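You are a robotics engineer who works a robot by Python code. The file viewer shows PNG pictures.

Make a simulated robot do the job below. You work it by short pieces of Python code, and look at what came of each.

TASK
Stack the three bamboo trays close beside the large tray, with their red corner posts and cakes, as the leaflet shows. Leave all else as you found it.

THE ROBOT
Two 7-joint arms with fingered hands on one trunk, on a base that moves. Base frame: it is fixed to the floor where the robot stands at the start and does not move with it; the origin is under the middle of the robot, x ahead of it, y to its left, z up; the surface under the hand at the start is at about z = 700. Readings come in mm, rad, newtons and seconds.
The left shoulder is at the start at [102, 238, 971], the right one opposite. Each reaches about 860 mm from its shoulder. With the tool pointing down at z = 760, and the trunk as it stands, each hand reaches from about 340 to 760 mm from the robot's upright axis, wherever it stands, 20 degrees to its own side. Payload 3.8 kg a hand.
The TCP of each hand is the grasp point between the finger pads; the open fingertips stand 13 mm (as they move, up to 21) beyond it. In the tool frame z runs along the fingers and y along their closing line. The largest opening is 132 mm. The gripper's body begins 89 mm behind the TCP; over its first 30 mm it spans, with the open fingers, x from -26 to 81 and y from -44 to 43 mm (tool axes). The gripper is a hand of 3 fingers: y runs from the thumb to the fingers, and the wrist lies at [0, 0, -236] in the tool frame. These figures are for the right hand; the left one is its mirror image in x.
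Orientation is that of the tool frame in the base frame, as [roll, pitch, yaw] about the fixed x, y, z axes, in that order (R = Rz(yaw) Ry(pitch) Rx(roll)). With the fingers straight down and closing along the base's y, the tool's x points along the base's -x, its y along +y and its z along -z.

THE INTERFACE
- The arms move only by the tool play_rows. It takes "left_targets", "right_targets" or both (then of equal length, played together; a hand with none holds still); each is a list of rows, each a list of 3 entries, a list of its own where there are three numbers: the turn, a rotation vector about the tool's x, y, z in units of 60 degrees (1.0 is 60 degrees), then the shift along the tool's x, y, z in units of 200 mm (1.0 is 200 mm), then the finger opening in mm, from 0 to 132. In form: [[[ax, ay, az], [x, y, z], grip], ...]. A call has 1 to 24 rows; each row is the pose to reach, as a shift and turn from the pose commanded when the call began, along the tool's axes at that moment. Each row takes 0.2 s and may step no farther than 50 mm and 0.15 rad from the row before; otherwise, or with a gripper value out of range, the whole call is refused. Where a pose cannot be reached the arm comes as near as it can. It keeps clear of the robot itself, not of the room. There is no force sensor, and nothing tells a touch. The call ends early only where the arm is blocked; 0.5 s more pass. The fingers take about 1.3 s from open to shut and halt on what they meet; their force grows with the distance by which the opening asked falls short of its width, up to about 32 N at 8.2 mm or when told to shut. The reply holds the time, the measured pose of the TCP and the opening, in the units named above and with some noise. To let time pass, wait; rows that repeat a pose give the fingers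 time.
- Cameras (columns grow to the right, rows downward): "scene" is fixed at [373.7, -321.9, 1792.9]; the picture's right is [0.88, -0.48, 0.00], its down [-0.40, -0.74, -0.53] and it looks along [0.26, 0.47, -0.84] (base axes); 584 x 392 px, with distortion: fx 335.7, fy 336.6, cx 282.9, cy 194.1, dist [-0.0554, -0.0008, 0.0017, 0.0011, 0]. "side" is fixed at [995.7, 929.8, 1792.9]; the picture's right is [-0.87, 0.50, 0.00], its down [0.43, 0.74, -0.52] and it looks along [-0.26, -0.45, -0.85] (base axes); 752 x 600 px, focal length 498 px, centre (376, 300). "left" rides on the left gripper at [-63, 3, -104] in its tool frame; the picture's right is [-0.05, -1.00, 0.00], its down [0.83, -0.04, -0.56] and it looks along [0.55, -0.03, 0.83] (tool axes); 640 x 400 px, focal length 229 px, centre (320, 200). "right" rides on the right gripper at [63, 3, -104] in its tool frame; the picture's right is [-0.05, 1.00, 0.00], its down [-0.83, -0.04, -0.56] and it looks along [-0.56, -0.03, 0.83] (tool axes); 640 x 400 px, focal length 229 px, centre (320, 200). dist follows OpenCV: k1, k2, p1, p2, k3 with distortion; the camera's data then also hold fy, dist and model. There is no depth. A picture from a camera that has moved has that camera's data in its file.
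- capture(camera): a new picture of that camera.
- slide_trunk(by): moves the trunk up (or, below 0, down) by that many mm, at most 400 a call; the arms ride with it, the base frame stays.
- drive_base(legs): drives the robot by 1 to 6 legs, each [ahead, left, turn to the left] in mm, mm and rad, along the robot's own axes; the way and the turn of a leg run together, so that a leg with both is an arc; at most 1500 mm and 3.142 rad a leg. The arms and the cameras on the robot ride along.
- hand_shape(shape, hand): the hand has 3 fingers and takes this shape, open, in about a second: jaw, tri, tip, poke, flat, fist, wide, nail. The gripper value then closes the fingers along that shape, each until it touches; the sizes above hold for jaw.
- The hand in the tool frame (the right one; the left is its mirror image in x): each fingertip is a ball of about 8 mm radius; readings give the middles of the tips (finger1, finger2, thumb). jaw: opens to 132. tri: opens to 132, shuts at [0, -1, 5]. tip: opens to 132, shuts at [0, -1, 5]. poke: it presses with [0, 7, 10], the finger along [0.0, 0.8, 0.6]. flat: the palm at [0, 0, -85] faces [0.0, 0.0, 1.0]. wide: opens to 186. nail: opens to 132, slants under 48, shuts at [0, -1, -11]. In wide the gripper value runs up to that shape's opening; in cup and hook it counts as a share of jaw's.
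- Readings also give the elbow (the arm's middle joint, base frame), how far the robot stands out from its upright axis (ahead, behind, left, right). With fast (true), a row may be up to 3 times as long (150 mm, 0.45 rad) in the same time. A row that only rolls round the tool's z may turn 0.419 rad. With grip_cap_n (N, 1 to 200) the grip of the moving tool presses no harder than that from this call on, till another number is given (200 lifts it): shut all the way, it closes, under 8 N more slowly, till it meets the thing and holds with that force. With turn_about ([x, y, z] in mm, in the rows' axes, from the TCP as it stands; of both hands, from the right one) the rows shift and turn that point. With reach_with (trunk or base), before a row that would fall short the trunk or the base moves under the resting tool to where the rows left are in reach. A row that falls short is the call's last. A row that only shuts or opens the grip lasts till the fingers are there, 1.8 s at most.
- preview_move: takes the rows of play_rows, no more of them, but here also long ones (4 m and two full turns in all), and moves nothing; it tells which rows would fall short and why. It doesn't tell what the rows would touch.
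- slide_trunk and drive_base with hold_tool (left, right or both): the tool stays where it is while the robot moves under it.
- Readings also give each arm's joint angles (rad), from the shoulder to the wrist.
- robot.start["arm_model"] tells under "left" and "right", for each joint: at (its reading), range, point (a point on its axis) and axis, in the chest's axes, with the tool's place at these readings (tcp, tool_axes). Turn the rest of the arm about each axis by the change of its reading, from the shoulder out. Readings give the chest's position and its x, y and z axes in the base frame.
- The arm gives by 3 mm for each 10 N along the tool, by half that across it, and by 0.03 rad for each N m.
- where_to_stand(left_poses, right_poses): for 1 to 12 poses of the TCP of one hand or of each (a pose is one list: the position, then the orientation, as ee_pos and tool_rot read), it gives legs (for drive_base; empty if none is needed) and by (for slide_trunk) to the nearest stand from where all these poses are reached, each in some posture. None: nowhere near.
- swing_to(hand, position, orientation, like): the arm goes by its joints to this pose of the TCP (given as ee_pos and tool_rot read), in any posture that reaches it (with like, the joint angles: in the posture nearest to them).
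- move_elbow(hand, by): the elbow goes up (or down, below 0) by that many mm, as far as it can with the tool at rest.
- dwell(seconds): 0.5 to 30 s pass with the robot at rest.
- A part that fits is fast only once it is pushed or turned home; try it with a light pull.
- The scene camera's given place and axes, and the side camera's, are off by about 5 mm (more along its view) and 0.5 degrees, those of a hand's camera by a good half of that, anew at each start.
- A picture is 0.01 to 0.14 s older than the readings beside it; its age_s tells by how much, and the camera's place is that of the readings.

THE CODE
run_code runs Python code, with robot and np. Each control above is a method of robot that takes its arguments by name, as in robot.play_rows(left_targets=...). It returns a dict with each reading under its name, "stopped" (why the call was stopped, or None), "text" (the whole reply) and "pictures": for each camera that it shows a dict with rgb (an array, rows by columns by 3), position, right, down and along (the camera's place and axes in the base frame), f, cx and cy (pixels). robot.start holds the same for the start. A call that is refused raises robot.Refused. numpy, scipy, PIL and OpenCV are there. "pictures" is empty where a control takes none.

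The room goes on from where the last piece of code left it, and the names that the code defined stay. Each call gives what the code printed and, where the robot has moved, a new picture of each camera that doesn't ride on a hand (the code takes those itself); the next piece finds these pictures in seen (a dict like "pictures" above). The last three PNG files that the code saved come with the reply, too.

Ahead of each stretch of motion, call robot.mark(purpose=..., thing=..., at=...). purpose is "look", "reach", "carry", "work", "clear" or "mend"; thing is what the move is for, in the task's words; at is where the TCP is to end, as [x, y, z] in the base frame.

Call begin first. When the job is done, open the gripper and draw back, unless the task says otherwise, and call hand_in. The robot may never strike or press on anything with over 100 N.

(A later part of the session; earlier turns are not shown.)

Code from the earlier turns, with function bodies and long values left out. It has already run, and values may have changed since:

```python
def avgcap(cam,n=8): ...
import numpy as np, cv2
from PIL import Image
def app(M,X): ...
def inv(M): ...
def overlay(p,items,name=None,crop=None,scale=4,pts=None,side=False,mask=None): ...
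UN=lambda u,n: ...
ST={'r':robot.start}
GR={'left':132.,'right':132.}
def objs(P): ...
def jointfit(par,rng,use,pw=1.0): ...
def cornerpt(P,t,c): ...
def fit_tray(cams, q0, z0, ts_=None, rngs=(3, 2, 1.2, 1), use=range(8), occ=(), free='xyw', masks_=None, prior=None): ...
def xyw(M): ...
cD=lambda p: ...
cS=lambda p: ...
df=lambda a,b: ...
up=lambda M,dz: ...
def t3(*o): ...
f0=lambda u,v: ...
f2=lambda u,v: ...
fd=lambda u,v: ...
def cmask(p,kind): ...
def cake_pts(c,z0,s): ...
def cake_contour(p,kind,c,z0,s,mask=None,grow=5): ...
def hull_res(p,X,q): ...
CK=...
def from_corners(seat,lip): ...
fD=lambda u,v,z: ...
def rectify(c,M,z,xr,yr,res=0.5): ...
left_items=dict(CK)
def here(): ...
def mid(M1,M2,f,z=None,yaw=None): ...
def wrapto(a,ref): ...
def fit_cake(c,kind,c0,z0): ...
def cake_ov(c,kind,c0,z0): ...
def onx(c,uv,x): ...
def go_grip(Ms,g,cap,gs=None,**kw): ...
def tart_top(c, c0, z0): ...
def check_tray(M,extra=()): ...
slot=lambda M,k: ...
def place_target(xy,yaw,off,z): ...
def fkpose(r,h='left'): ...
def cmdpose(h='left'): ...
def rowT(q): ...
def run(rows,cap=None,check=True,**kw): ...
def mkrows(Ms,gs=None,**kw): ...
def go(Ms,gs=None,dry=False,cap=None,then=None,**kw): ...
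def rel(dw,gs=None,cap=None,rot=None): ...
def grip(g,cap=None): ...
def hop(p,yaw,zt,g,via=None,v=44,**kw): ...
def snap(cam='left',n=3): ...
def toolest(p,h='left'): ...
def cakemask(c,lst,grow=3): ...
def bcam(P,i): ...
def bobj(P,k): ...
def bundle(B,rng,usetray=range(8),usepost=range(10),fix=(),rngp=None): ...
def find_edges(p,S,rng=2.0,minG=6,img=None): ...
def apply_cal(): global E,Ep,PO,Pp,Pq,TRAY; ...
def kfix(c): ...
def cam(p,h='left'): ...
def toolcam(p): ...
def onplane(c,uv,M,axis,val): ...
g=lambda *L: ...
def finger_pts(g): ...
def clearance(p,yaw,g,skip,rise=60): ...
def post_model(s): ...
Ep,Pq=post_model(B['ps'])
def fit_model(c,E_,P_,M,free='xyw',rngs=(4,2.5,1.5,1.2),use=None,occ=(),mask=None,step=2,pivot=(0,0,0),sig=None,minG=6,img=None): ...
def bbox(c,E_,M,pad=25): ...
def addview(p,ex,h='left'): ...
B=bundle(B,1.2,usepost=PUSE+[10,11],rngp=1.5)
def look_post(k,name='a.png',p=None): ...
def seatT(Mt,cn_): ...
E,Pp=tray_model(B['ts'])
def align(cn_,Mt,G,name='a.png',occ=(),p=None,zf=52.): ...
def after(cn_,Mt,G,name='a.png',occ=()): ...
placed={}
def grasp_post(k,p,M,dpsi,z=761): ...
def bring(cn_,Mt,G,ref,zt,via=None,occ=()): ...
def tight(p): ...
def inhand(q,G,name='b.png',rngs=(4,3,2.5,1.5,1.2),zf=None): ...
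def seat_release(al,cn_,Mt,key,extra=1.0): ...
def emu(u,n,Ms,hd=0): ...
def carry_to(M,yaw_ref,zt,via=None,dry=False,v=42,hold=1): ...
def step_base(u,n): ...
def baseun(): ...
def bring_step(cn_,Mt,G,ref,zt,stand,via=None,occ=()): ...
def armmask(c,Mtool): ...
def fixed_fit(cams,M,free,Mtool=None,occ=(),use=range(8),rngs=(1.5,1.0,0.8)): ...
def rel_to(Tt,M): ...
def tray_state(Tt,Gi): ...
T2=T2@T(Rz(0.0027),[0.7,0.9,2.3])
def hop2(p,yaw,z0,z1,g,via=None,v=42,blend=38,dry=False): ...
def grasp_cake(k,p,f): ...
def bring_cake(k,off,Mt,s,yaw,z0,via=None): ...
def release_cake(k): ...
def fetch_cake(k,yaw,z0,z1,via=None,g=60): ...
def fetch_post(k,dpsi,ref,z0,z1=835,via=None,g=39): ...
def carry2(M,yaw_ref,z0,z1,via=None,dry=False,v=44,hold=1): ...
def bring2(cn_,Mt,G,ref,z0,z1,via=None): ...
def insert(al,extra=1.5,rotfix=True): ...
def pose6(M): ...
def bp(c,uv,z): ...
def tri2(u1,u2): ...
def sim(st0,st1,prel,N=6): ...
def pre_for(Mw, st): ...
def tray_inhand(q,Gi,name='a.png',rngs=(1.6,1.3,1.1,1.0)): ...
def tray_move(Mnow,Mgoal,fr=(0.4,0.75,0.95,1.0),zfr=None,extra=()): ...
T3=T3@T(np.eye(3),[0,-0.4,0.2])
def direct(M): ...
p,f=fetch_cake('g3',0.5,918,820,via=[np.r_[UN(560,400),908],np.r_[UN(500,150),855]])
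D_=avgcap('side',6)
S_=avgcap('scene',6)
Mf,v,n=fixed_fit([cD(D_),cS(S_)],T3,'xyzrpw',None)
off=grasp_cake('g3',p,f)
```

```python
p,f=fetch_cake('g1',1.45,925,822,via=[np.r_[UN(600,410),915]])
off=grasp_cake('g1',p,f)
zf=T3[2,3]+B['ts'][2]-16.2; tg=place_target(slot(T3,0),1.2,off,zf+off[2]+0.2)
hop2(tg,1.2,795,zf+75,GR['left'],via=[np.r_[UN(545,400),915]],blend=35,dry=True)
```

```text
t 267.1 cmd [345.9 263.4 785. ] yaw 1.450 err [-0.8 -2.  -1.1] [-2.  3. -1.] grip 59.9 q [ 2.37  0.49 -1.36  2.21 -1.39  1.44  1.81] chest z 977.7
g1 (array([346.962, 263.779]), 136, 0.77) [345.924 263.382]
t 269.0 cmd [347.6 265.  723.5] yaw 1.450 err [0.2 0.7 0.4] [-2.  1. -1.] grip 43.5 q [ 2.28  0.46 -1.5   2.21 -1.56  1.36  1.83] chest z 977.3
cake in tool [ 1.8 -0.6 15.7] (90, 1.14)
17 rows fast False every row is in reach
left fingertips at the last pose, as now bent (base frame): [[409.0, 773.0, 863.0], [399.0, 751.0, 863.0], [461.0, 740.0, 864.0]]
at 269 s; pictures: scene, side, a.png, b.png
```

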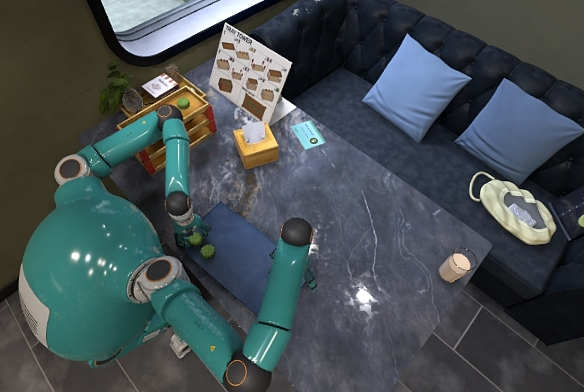

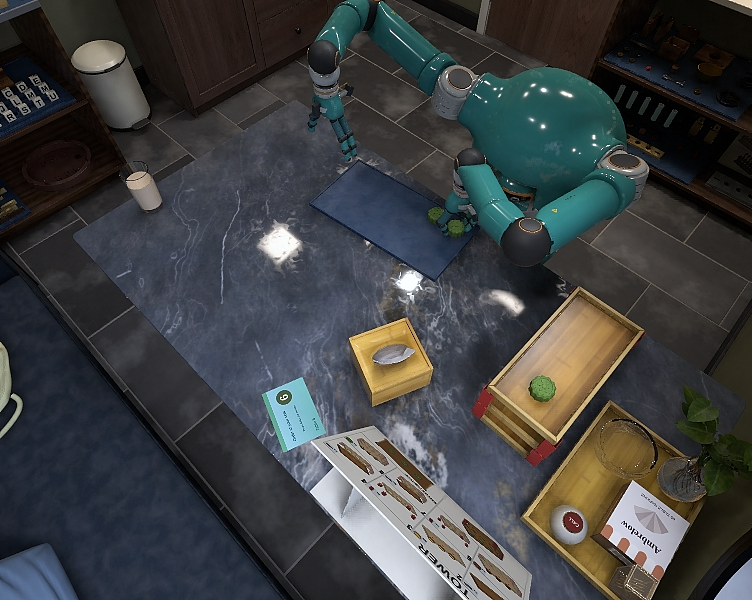

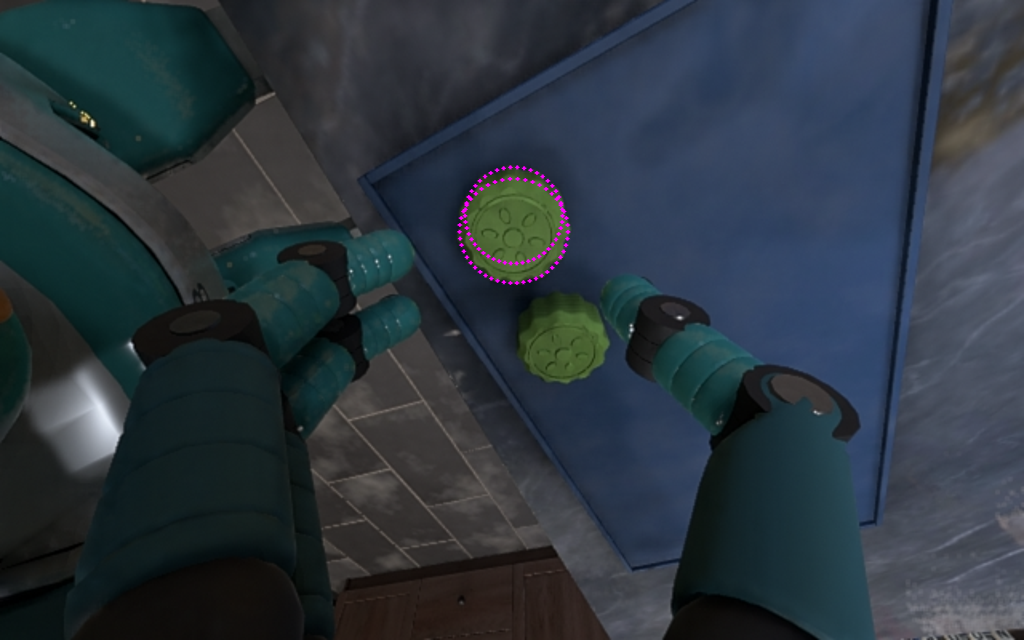

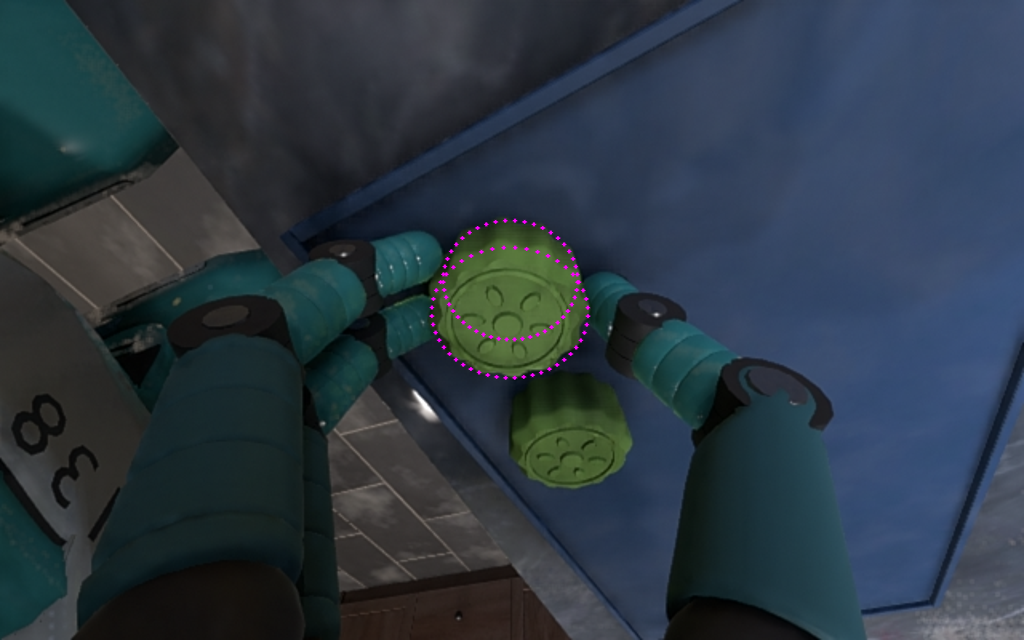

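```python
q=bring_cake('g1',off,T3,0,1.2,795,via=[np.r_[UN(545,400),915]])
```

```text
t 272.9 cmd [431.2 751.1 868.2] yaw 1.200 err [ 0.9 -0.  -0. ] [-0. -1.  1.] grip 43.8 q [ 1.94  1.74 -1.09  1.82 -1.31  1.72 -0.07] chest z 979.6
at 273 s; pictures: scene, side, c.png
```

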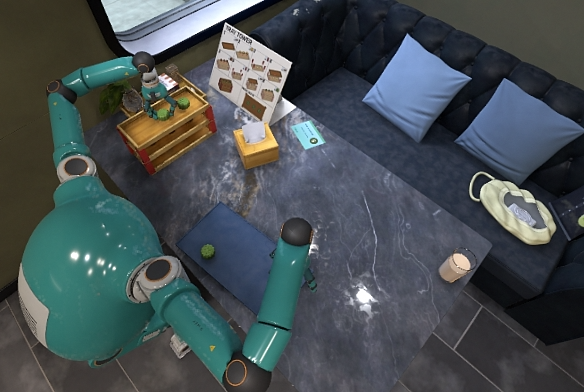

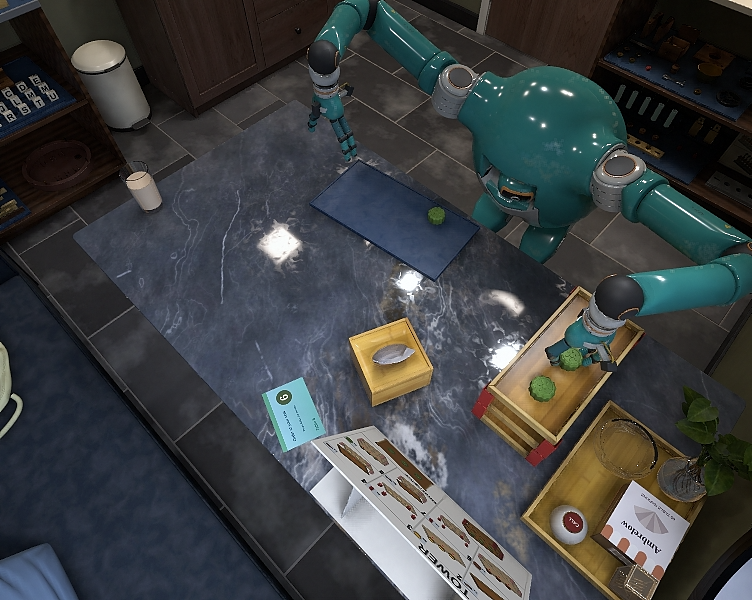

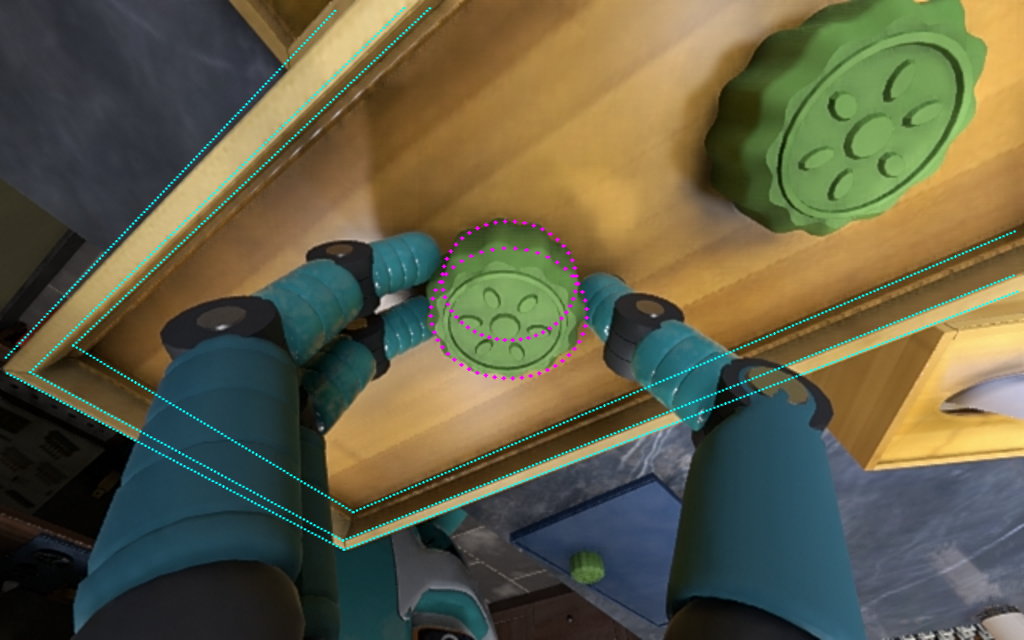

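```python
release_cake('g1')
p,f=fetch_cake('g2',0.8,925,822,via=[np.r_[UN(550,400),913]])
off=grasp_cake('g2',p,f)
tg=place_target(slot(T3,-1),0.9,off,zf+off[2]+0.2)
hop2(tg,0.9,795,zf+75,GR['left'],via=[np.r_[UN(520,390),915]],blend=35,dry=True)
```

```text
t 274.0 cmd [431.2 751.1 868.2] yaw 1.200 err [ 1.2 -0.2  0.4] [ 0. -2.  3.] grip 59.0 q [ 1.94  1.74 -1.09  1.82 -1.31  1.72 -0.07] chest z 979.6
t 277.8 cmd [368.3 197.8 785. ] yaw 0.800 err [ 1.5 -0.9 -1.8] [ 3.  0. -0.] grip 59.2 q [ 2.39  0.3  -1.35  1.96 -1.4   1.47  1.1 ] chest z 976.4
g2 (array([368.079, 198.383]), 203, 0.78) [368.291 197.816]
t 279.9 cmd [367.4 199.  723.5] yaw 0.800 err [-0.3  0.9 -0.5] [ 3. -0.  2.] grip 43.0 q [ 2.31  0.27 -1.48  1.97 -1.53  1.39  1.13] chest z 976.3
cake in tool [ 0.2  1.6 15.3] (126, 1.11)
18 rows fast False every row is in reach
left fingertips at the last pose, as now bent (base frame): [[328.0, 752.0, 863.0], [313.0, 733.0, 863.0], [368.0, 705.0, 864.0]]
at 280 s; pictures: scene, side, a.png, b.png
```

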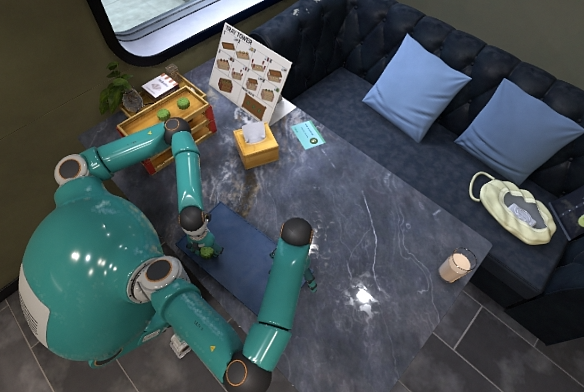

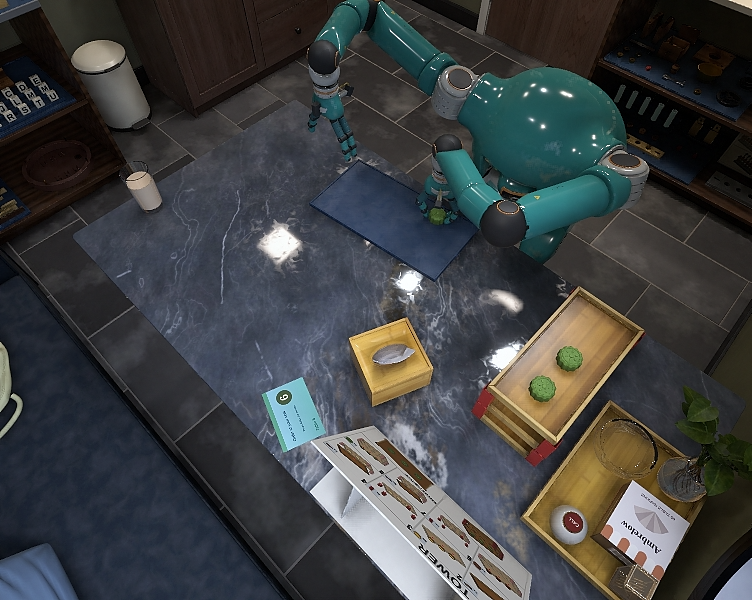

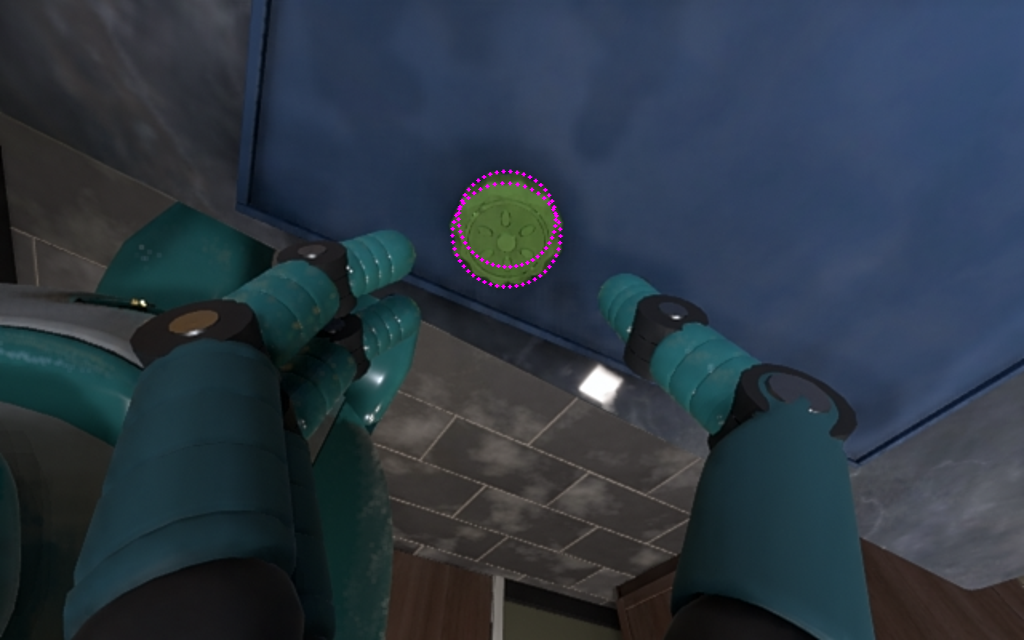

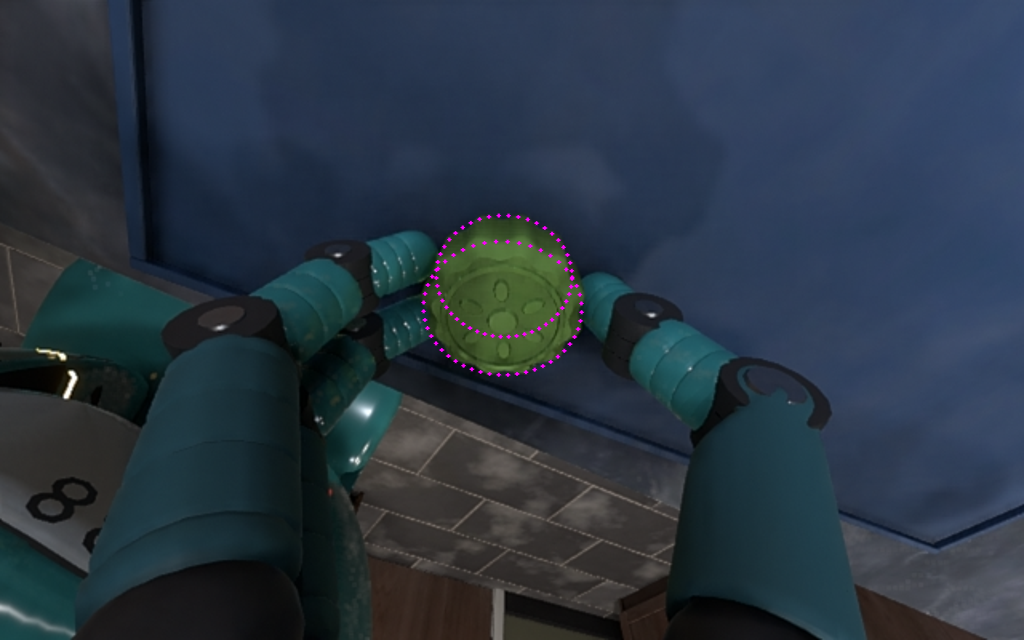

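```python
q=bring_cake('g2',off,T3,-1,0.9,795,via=[np.r_[UN(520,390),915]])
```

```text
t 284.0 cmd [343.9 723.6 867.8] yaw 0.900 err [1.6 1.3 1. ] [1. 3. 3.] grip 43.3 q [ 1.9   2.02 -1.06  2.14 -1.19  1.63 -0.32] chest z 977.9
at 284 s; pictures: scene, side, c.png
```

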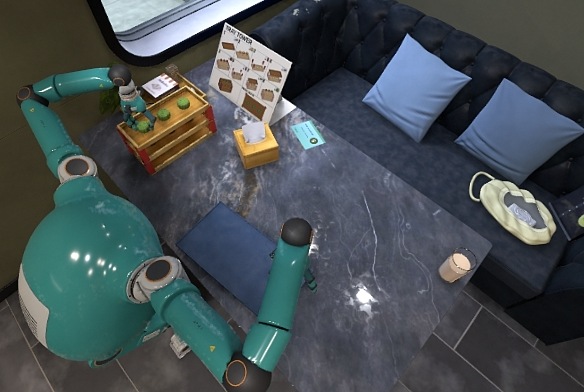

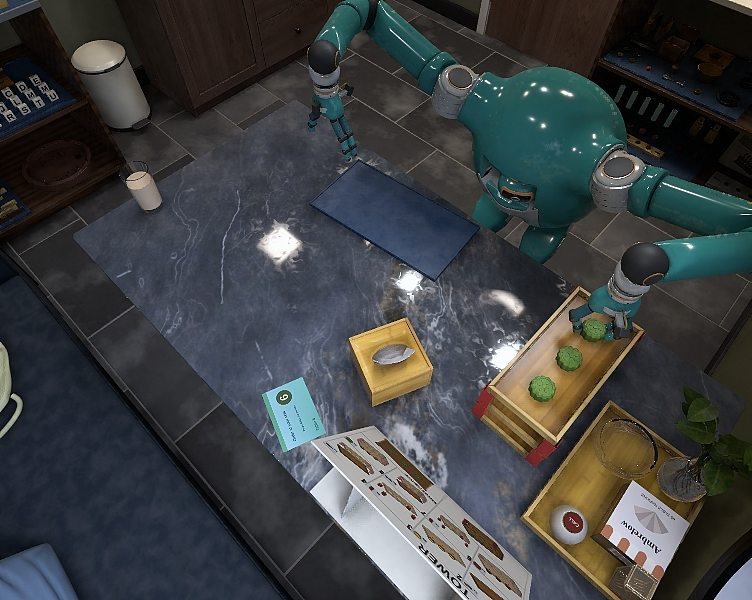

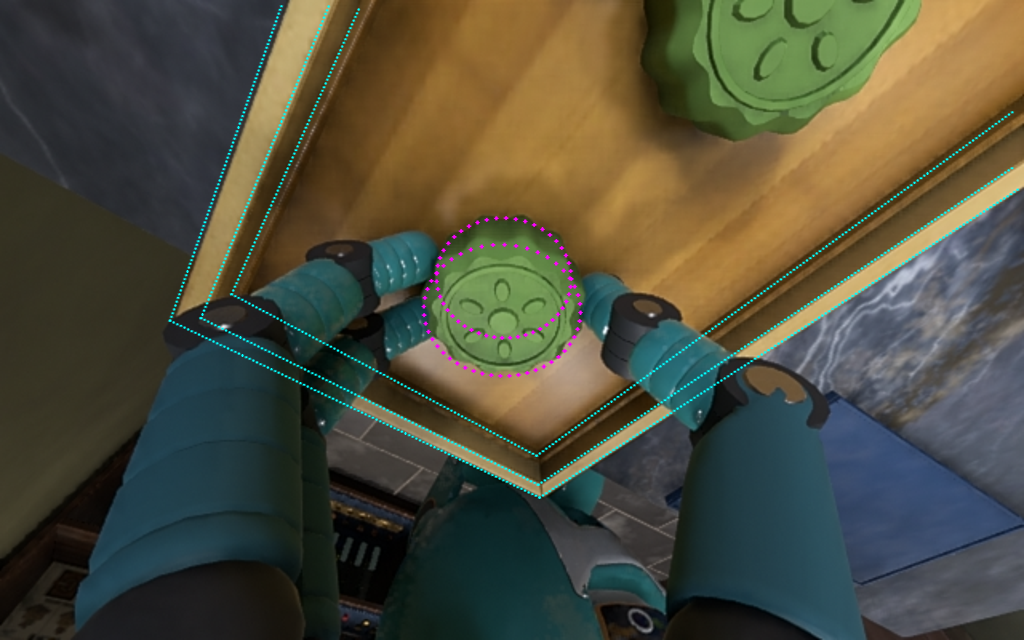

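```python
release_cake('g2')
Pend=np.r_[UN(520,300),925]
robot.mark(purpose='clear',thing='stack of bamboo trays',at=[float(x) for x in Pend])
hop2(Pend,0.3,925,925,132,blend=30,v=38)
D_=avgcap('side',8); S_=avgcap('scene',8)
Mf,v,n=fixed_fit([cD(D_),cS(S_)],T3,'xyzrpw',None); print('top tray, 6 dof',v,n)
allp=[(Ep,Pq,M) for M in placed.values()]
T1=up(T2,-73.9)
zt=T3[2,3]+B['ts'][2]-16.2+0.8
pD=np.vstack([cake_ov(cD(D_),'g',slot(T3,s),zt) for s in (-1,0,1)])
overlay(cD(D_),[(E,Pp,T3),(E,Pp,T2),(E,Pp,T1)]+allp,'a.png',crop=(460,260,680,480),scale=3.6,side=True)
overlay(cS(S_),[(E,Pp,T3),(E,Pp,T2),(E,Pp,T1)]+allp,'b.png',crop=(100,65,230,185),scale=6,side=True)
for s in (-1,0,1):
    try:
        fc=fit_cake(cD(D_),'g',slot(T3,s),zt); print(s,app(inv(T3),np.r_[fc[0],zt]).round(1),fc[1:])
    except Exception as e: print(e)
print(robot.start['pictures'].keys())
a=np.hstack([robot.start['pictures']['side']['rgb'],D_['rgb']]); b_=np.hstack([robot.start['pictures']['scene']['rgb'],S_['rgb']])
b_=np.array(Image.fromarray(b_).resize((a.shape[1],int(b_.shape[0]*a.shape[1]/b_.shape[1])),Image.BICUBIC))
Image.fromarray(np.vstack([a,b_])).save('c.png')
```

```text
t 285.5 cmd [343.9 723.6 867.8] yaw 0.900 err [1.4 0.7 0.7] [0. 2. 3.] grip 63.8 q [ 1.9   2.01 -1.06  2.14 -1.19  1.63 -0.31] chest z 977.8
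t 288.3 cmd [419.  429.9 925. ] yaw 0.300 err [0.2 2.1 0.2] [1. 1. 2.] grip 131.7 q [ 2.33  1.06 -1.06  2.1  -1.11  1.78  0.09] chest z 979.8
top tray, 6 dof [-0.03  0.32  0.08  3.03 -2.05  0.07] [540, 222]
-1 [-91.8   0.9   4.3] (64, 0.91)
0 [-0.9  2.5  4.3] (66, 0.85)
1 [92.   0.3  4.3] (69, 0.82)
dict_keys(['scene', 'right', 'left', 'side'])
at 288 s; pictures: scene, side, a.png, b.png, c.png
```

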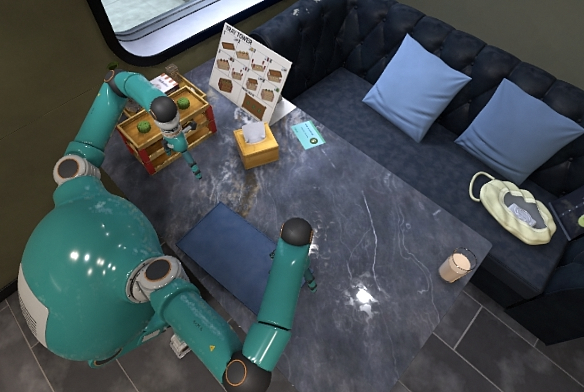

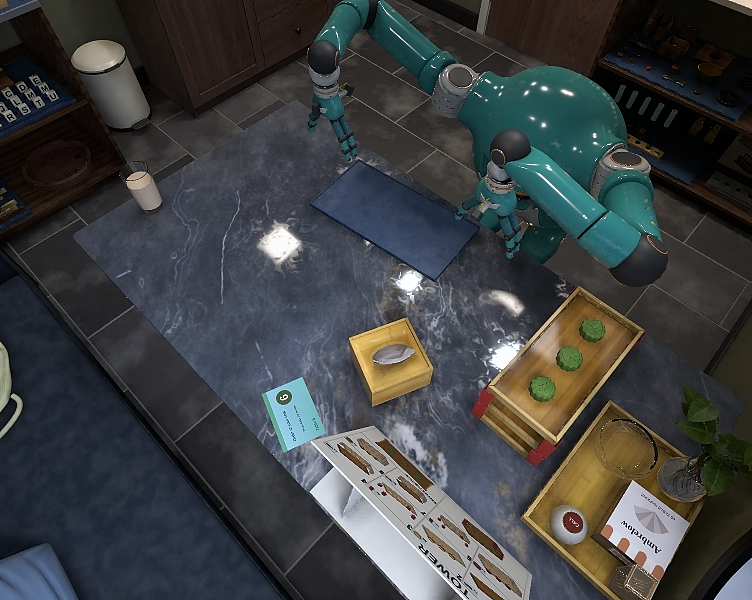

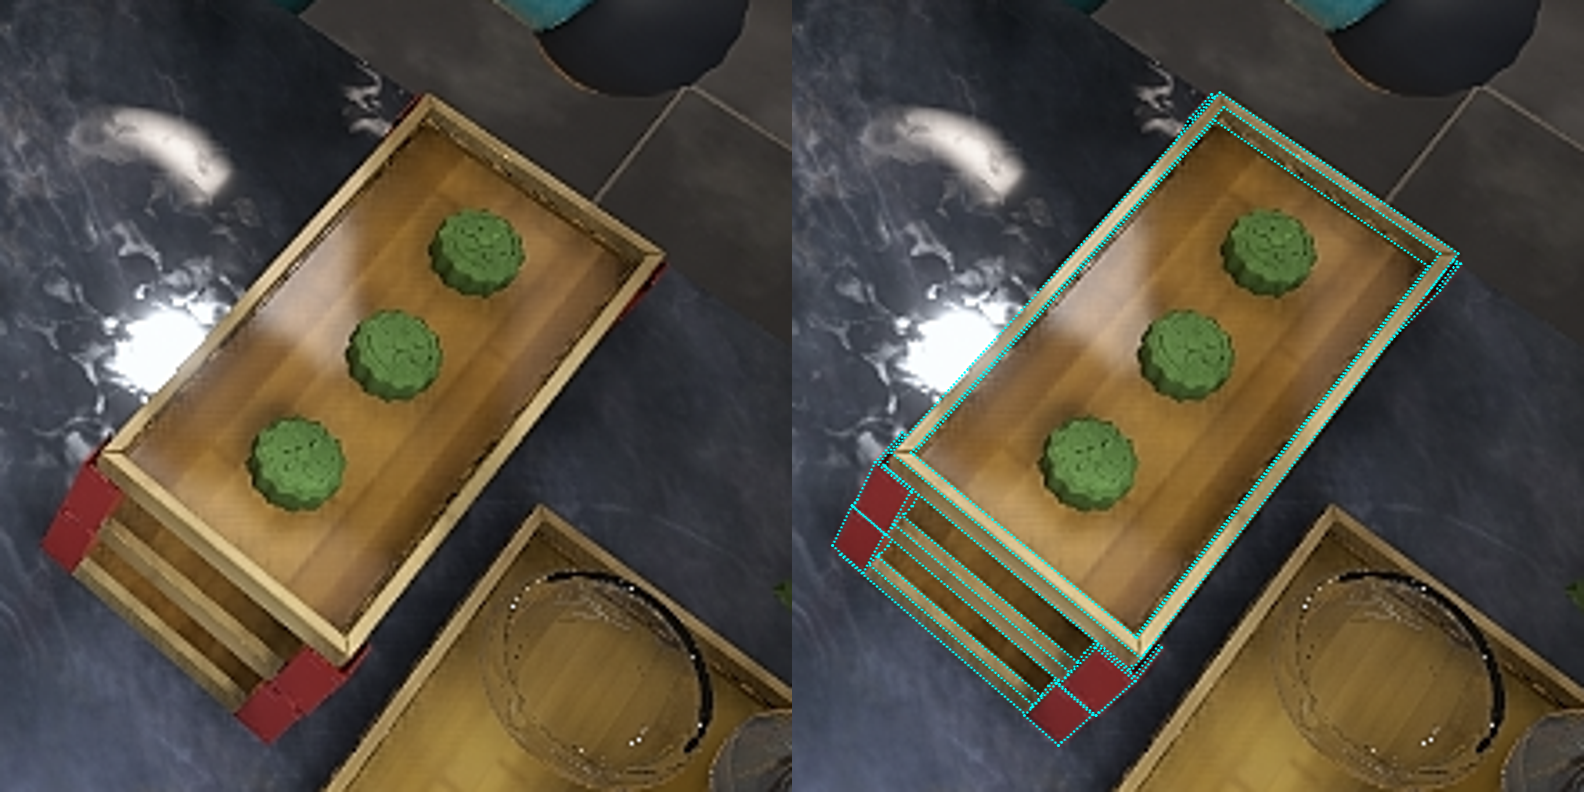

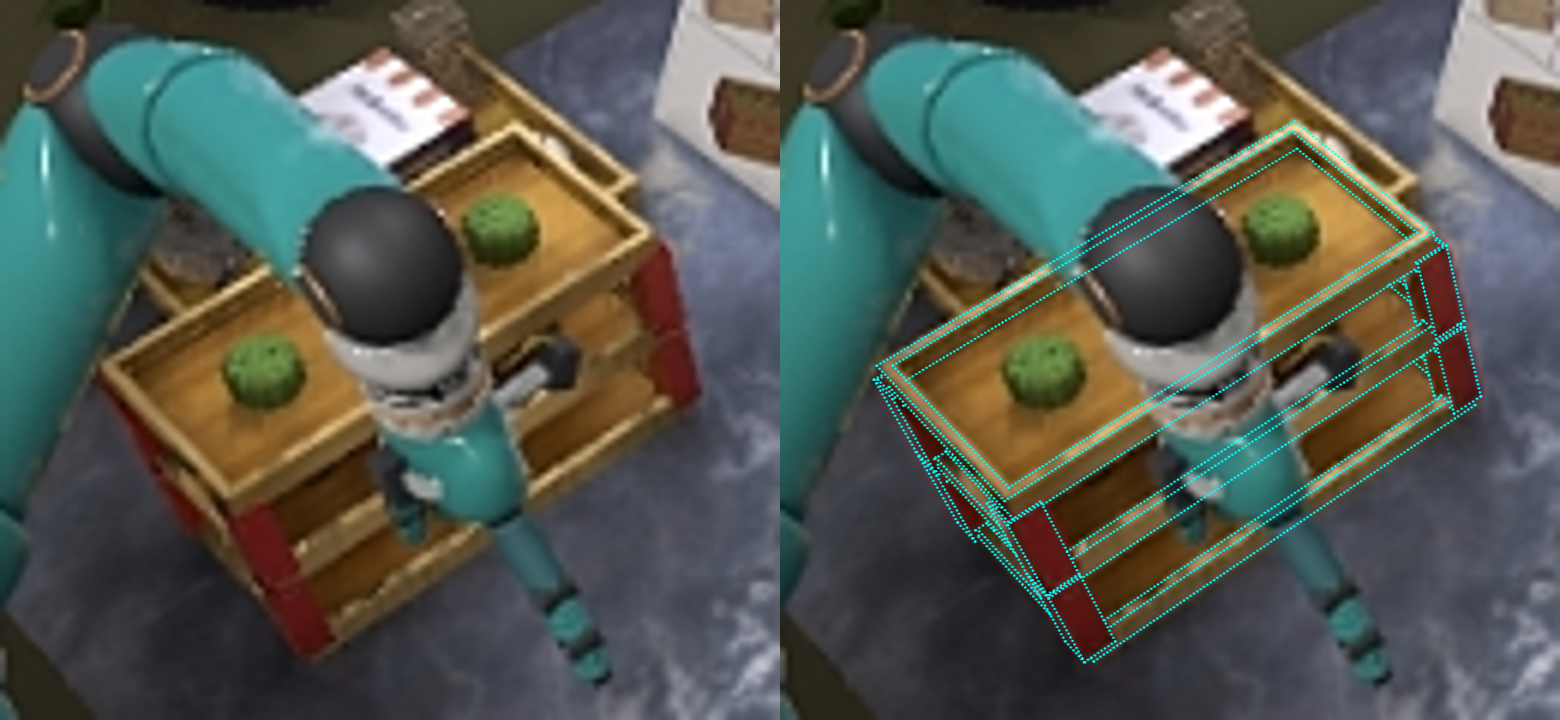

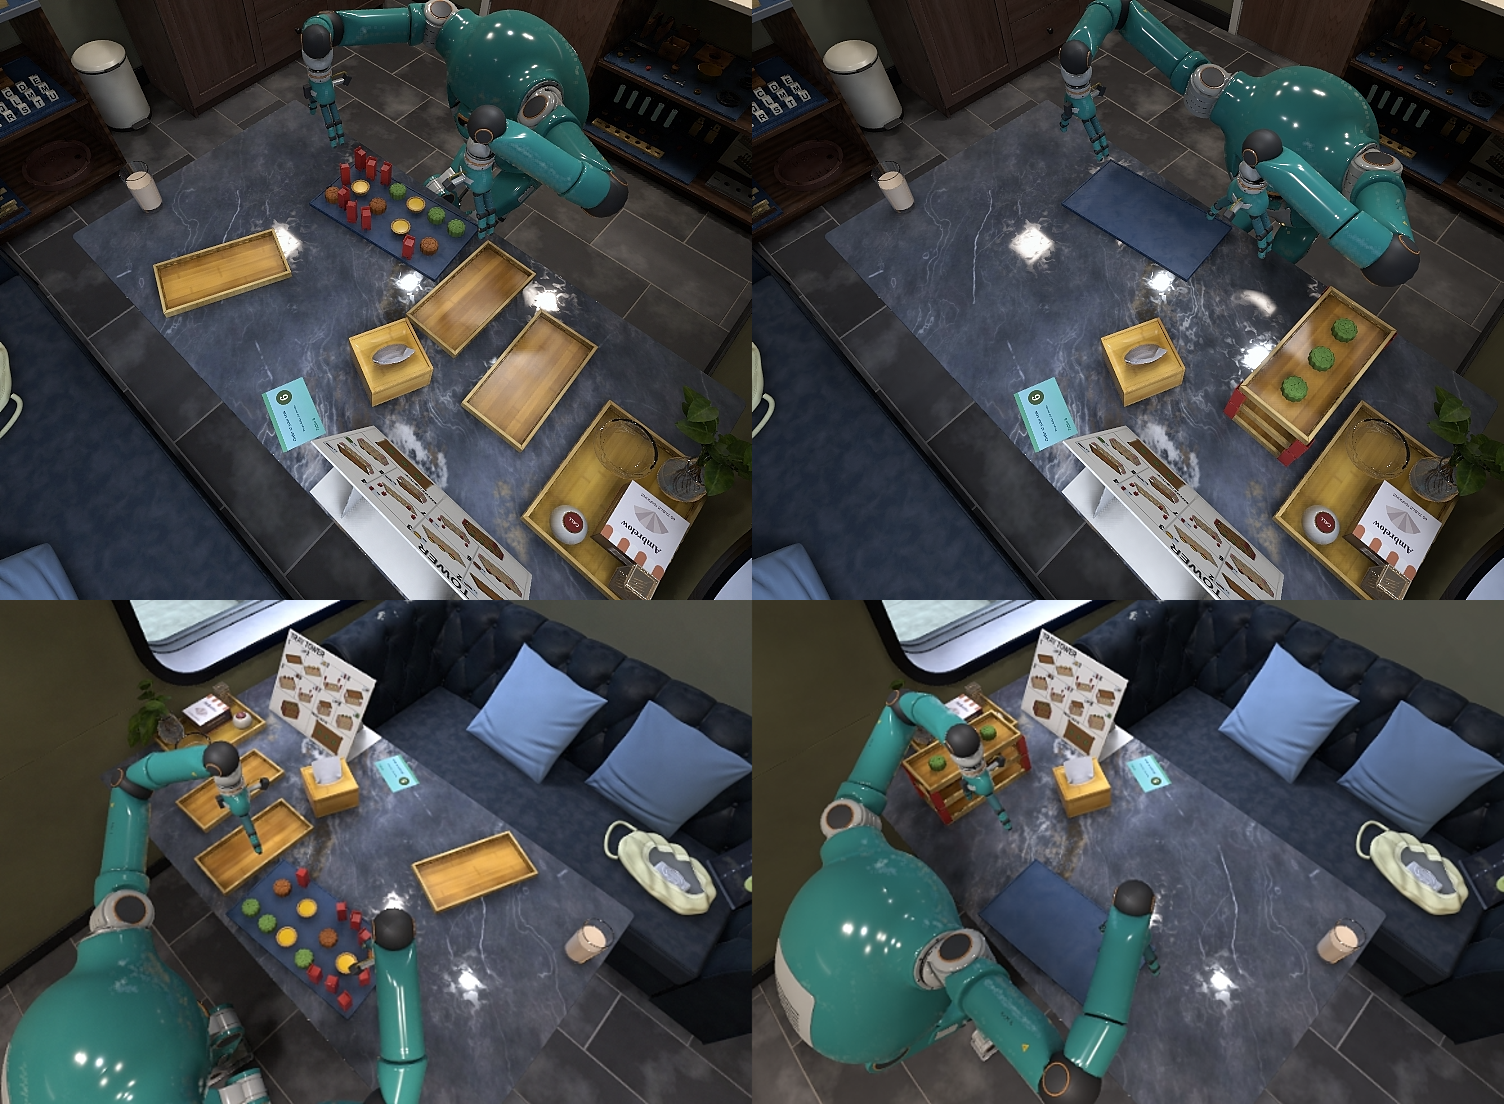

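```python
p=snap(); im=np.clip(255*(p['rgb']/255.)**0.75,0,255).astype(np.uint8)
Image.fromarray(im).resize((1280,800),Image.BICUBIC).save('a.png')
d=np.abs(cv2.GaussianBlur(robot.start['pictures']['side']['rgb'],(3,3),0).astype(int)-cv2.GaussianBlur(D_['rgb'],(3,3),0).astype(int)).max(2)
Image.fromarray(np.clip(d*4,0,255).astype(np.uint8)).save('b.png')
print(ST['r']['left_ee_pos'],ST['r']['left_elbow'],ST['r']['left_grip_width'],ST['r']['right_grip_width'])
```

```text
[419.2, 432.0, 925.2] [333.8, 708.9, 1085.5] 131.7 132.0
at 288 s; pictures: a.png, b.png
```

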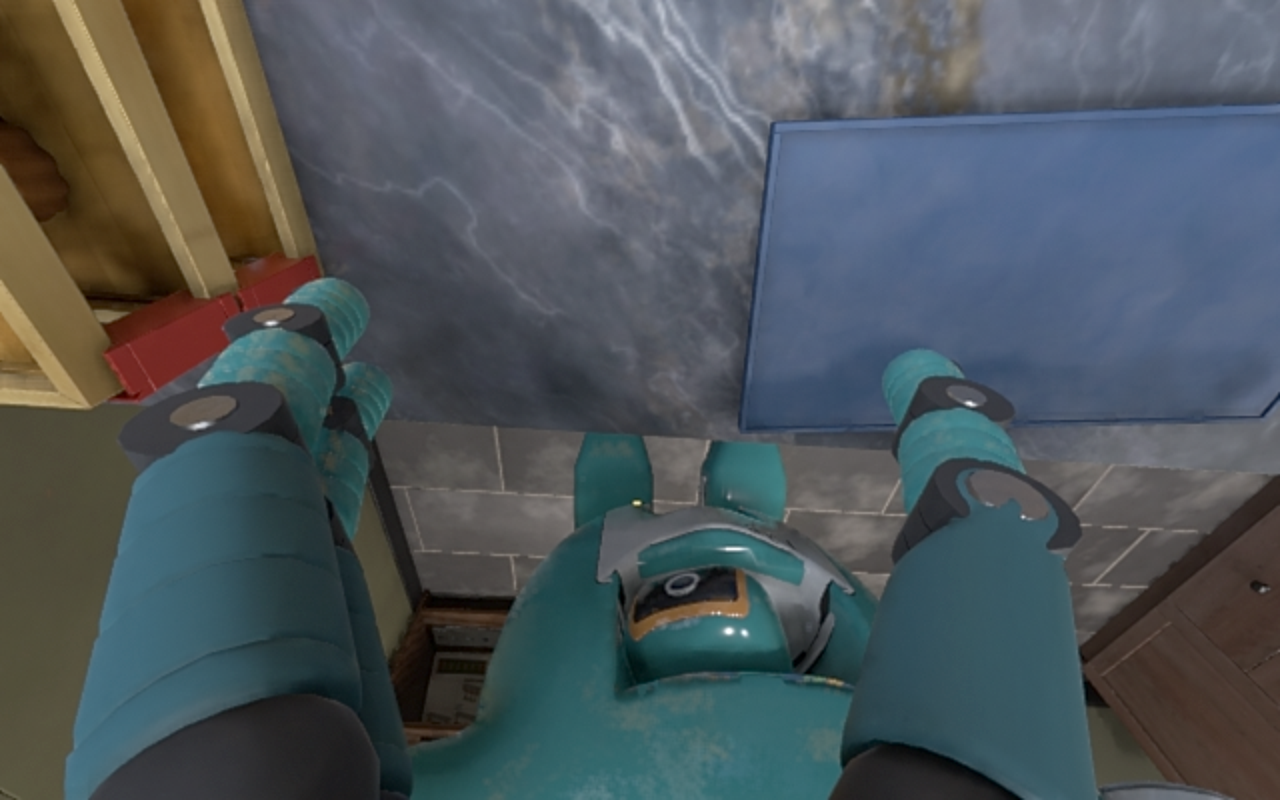

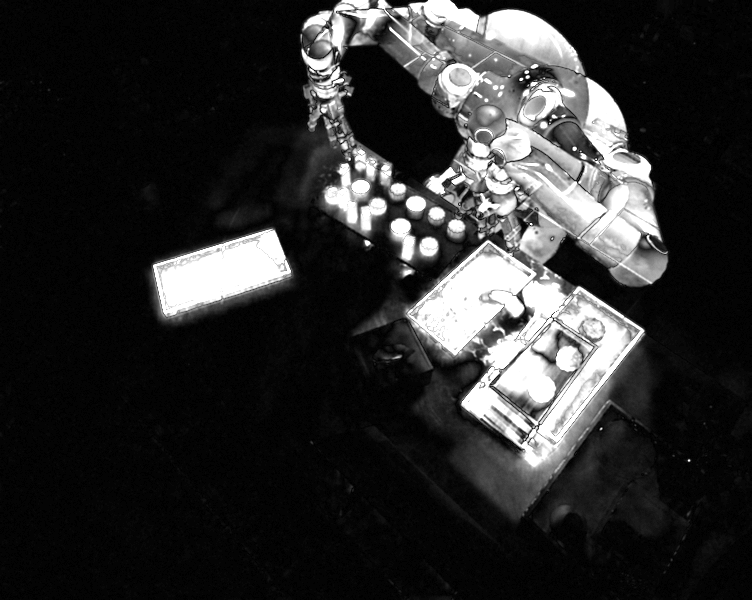

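Request:
hand_in()

```text
Handed in.
```

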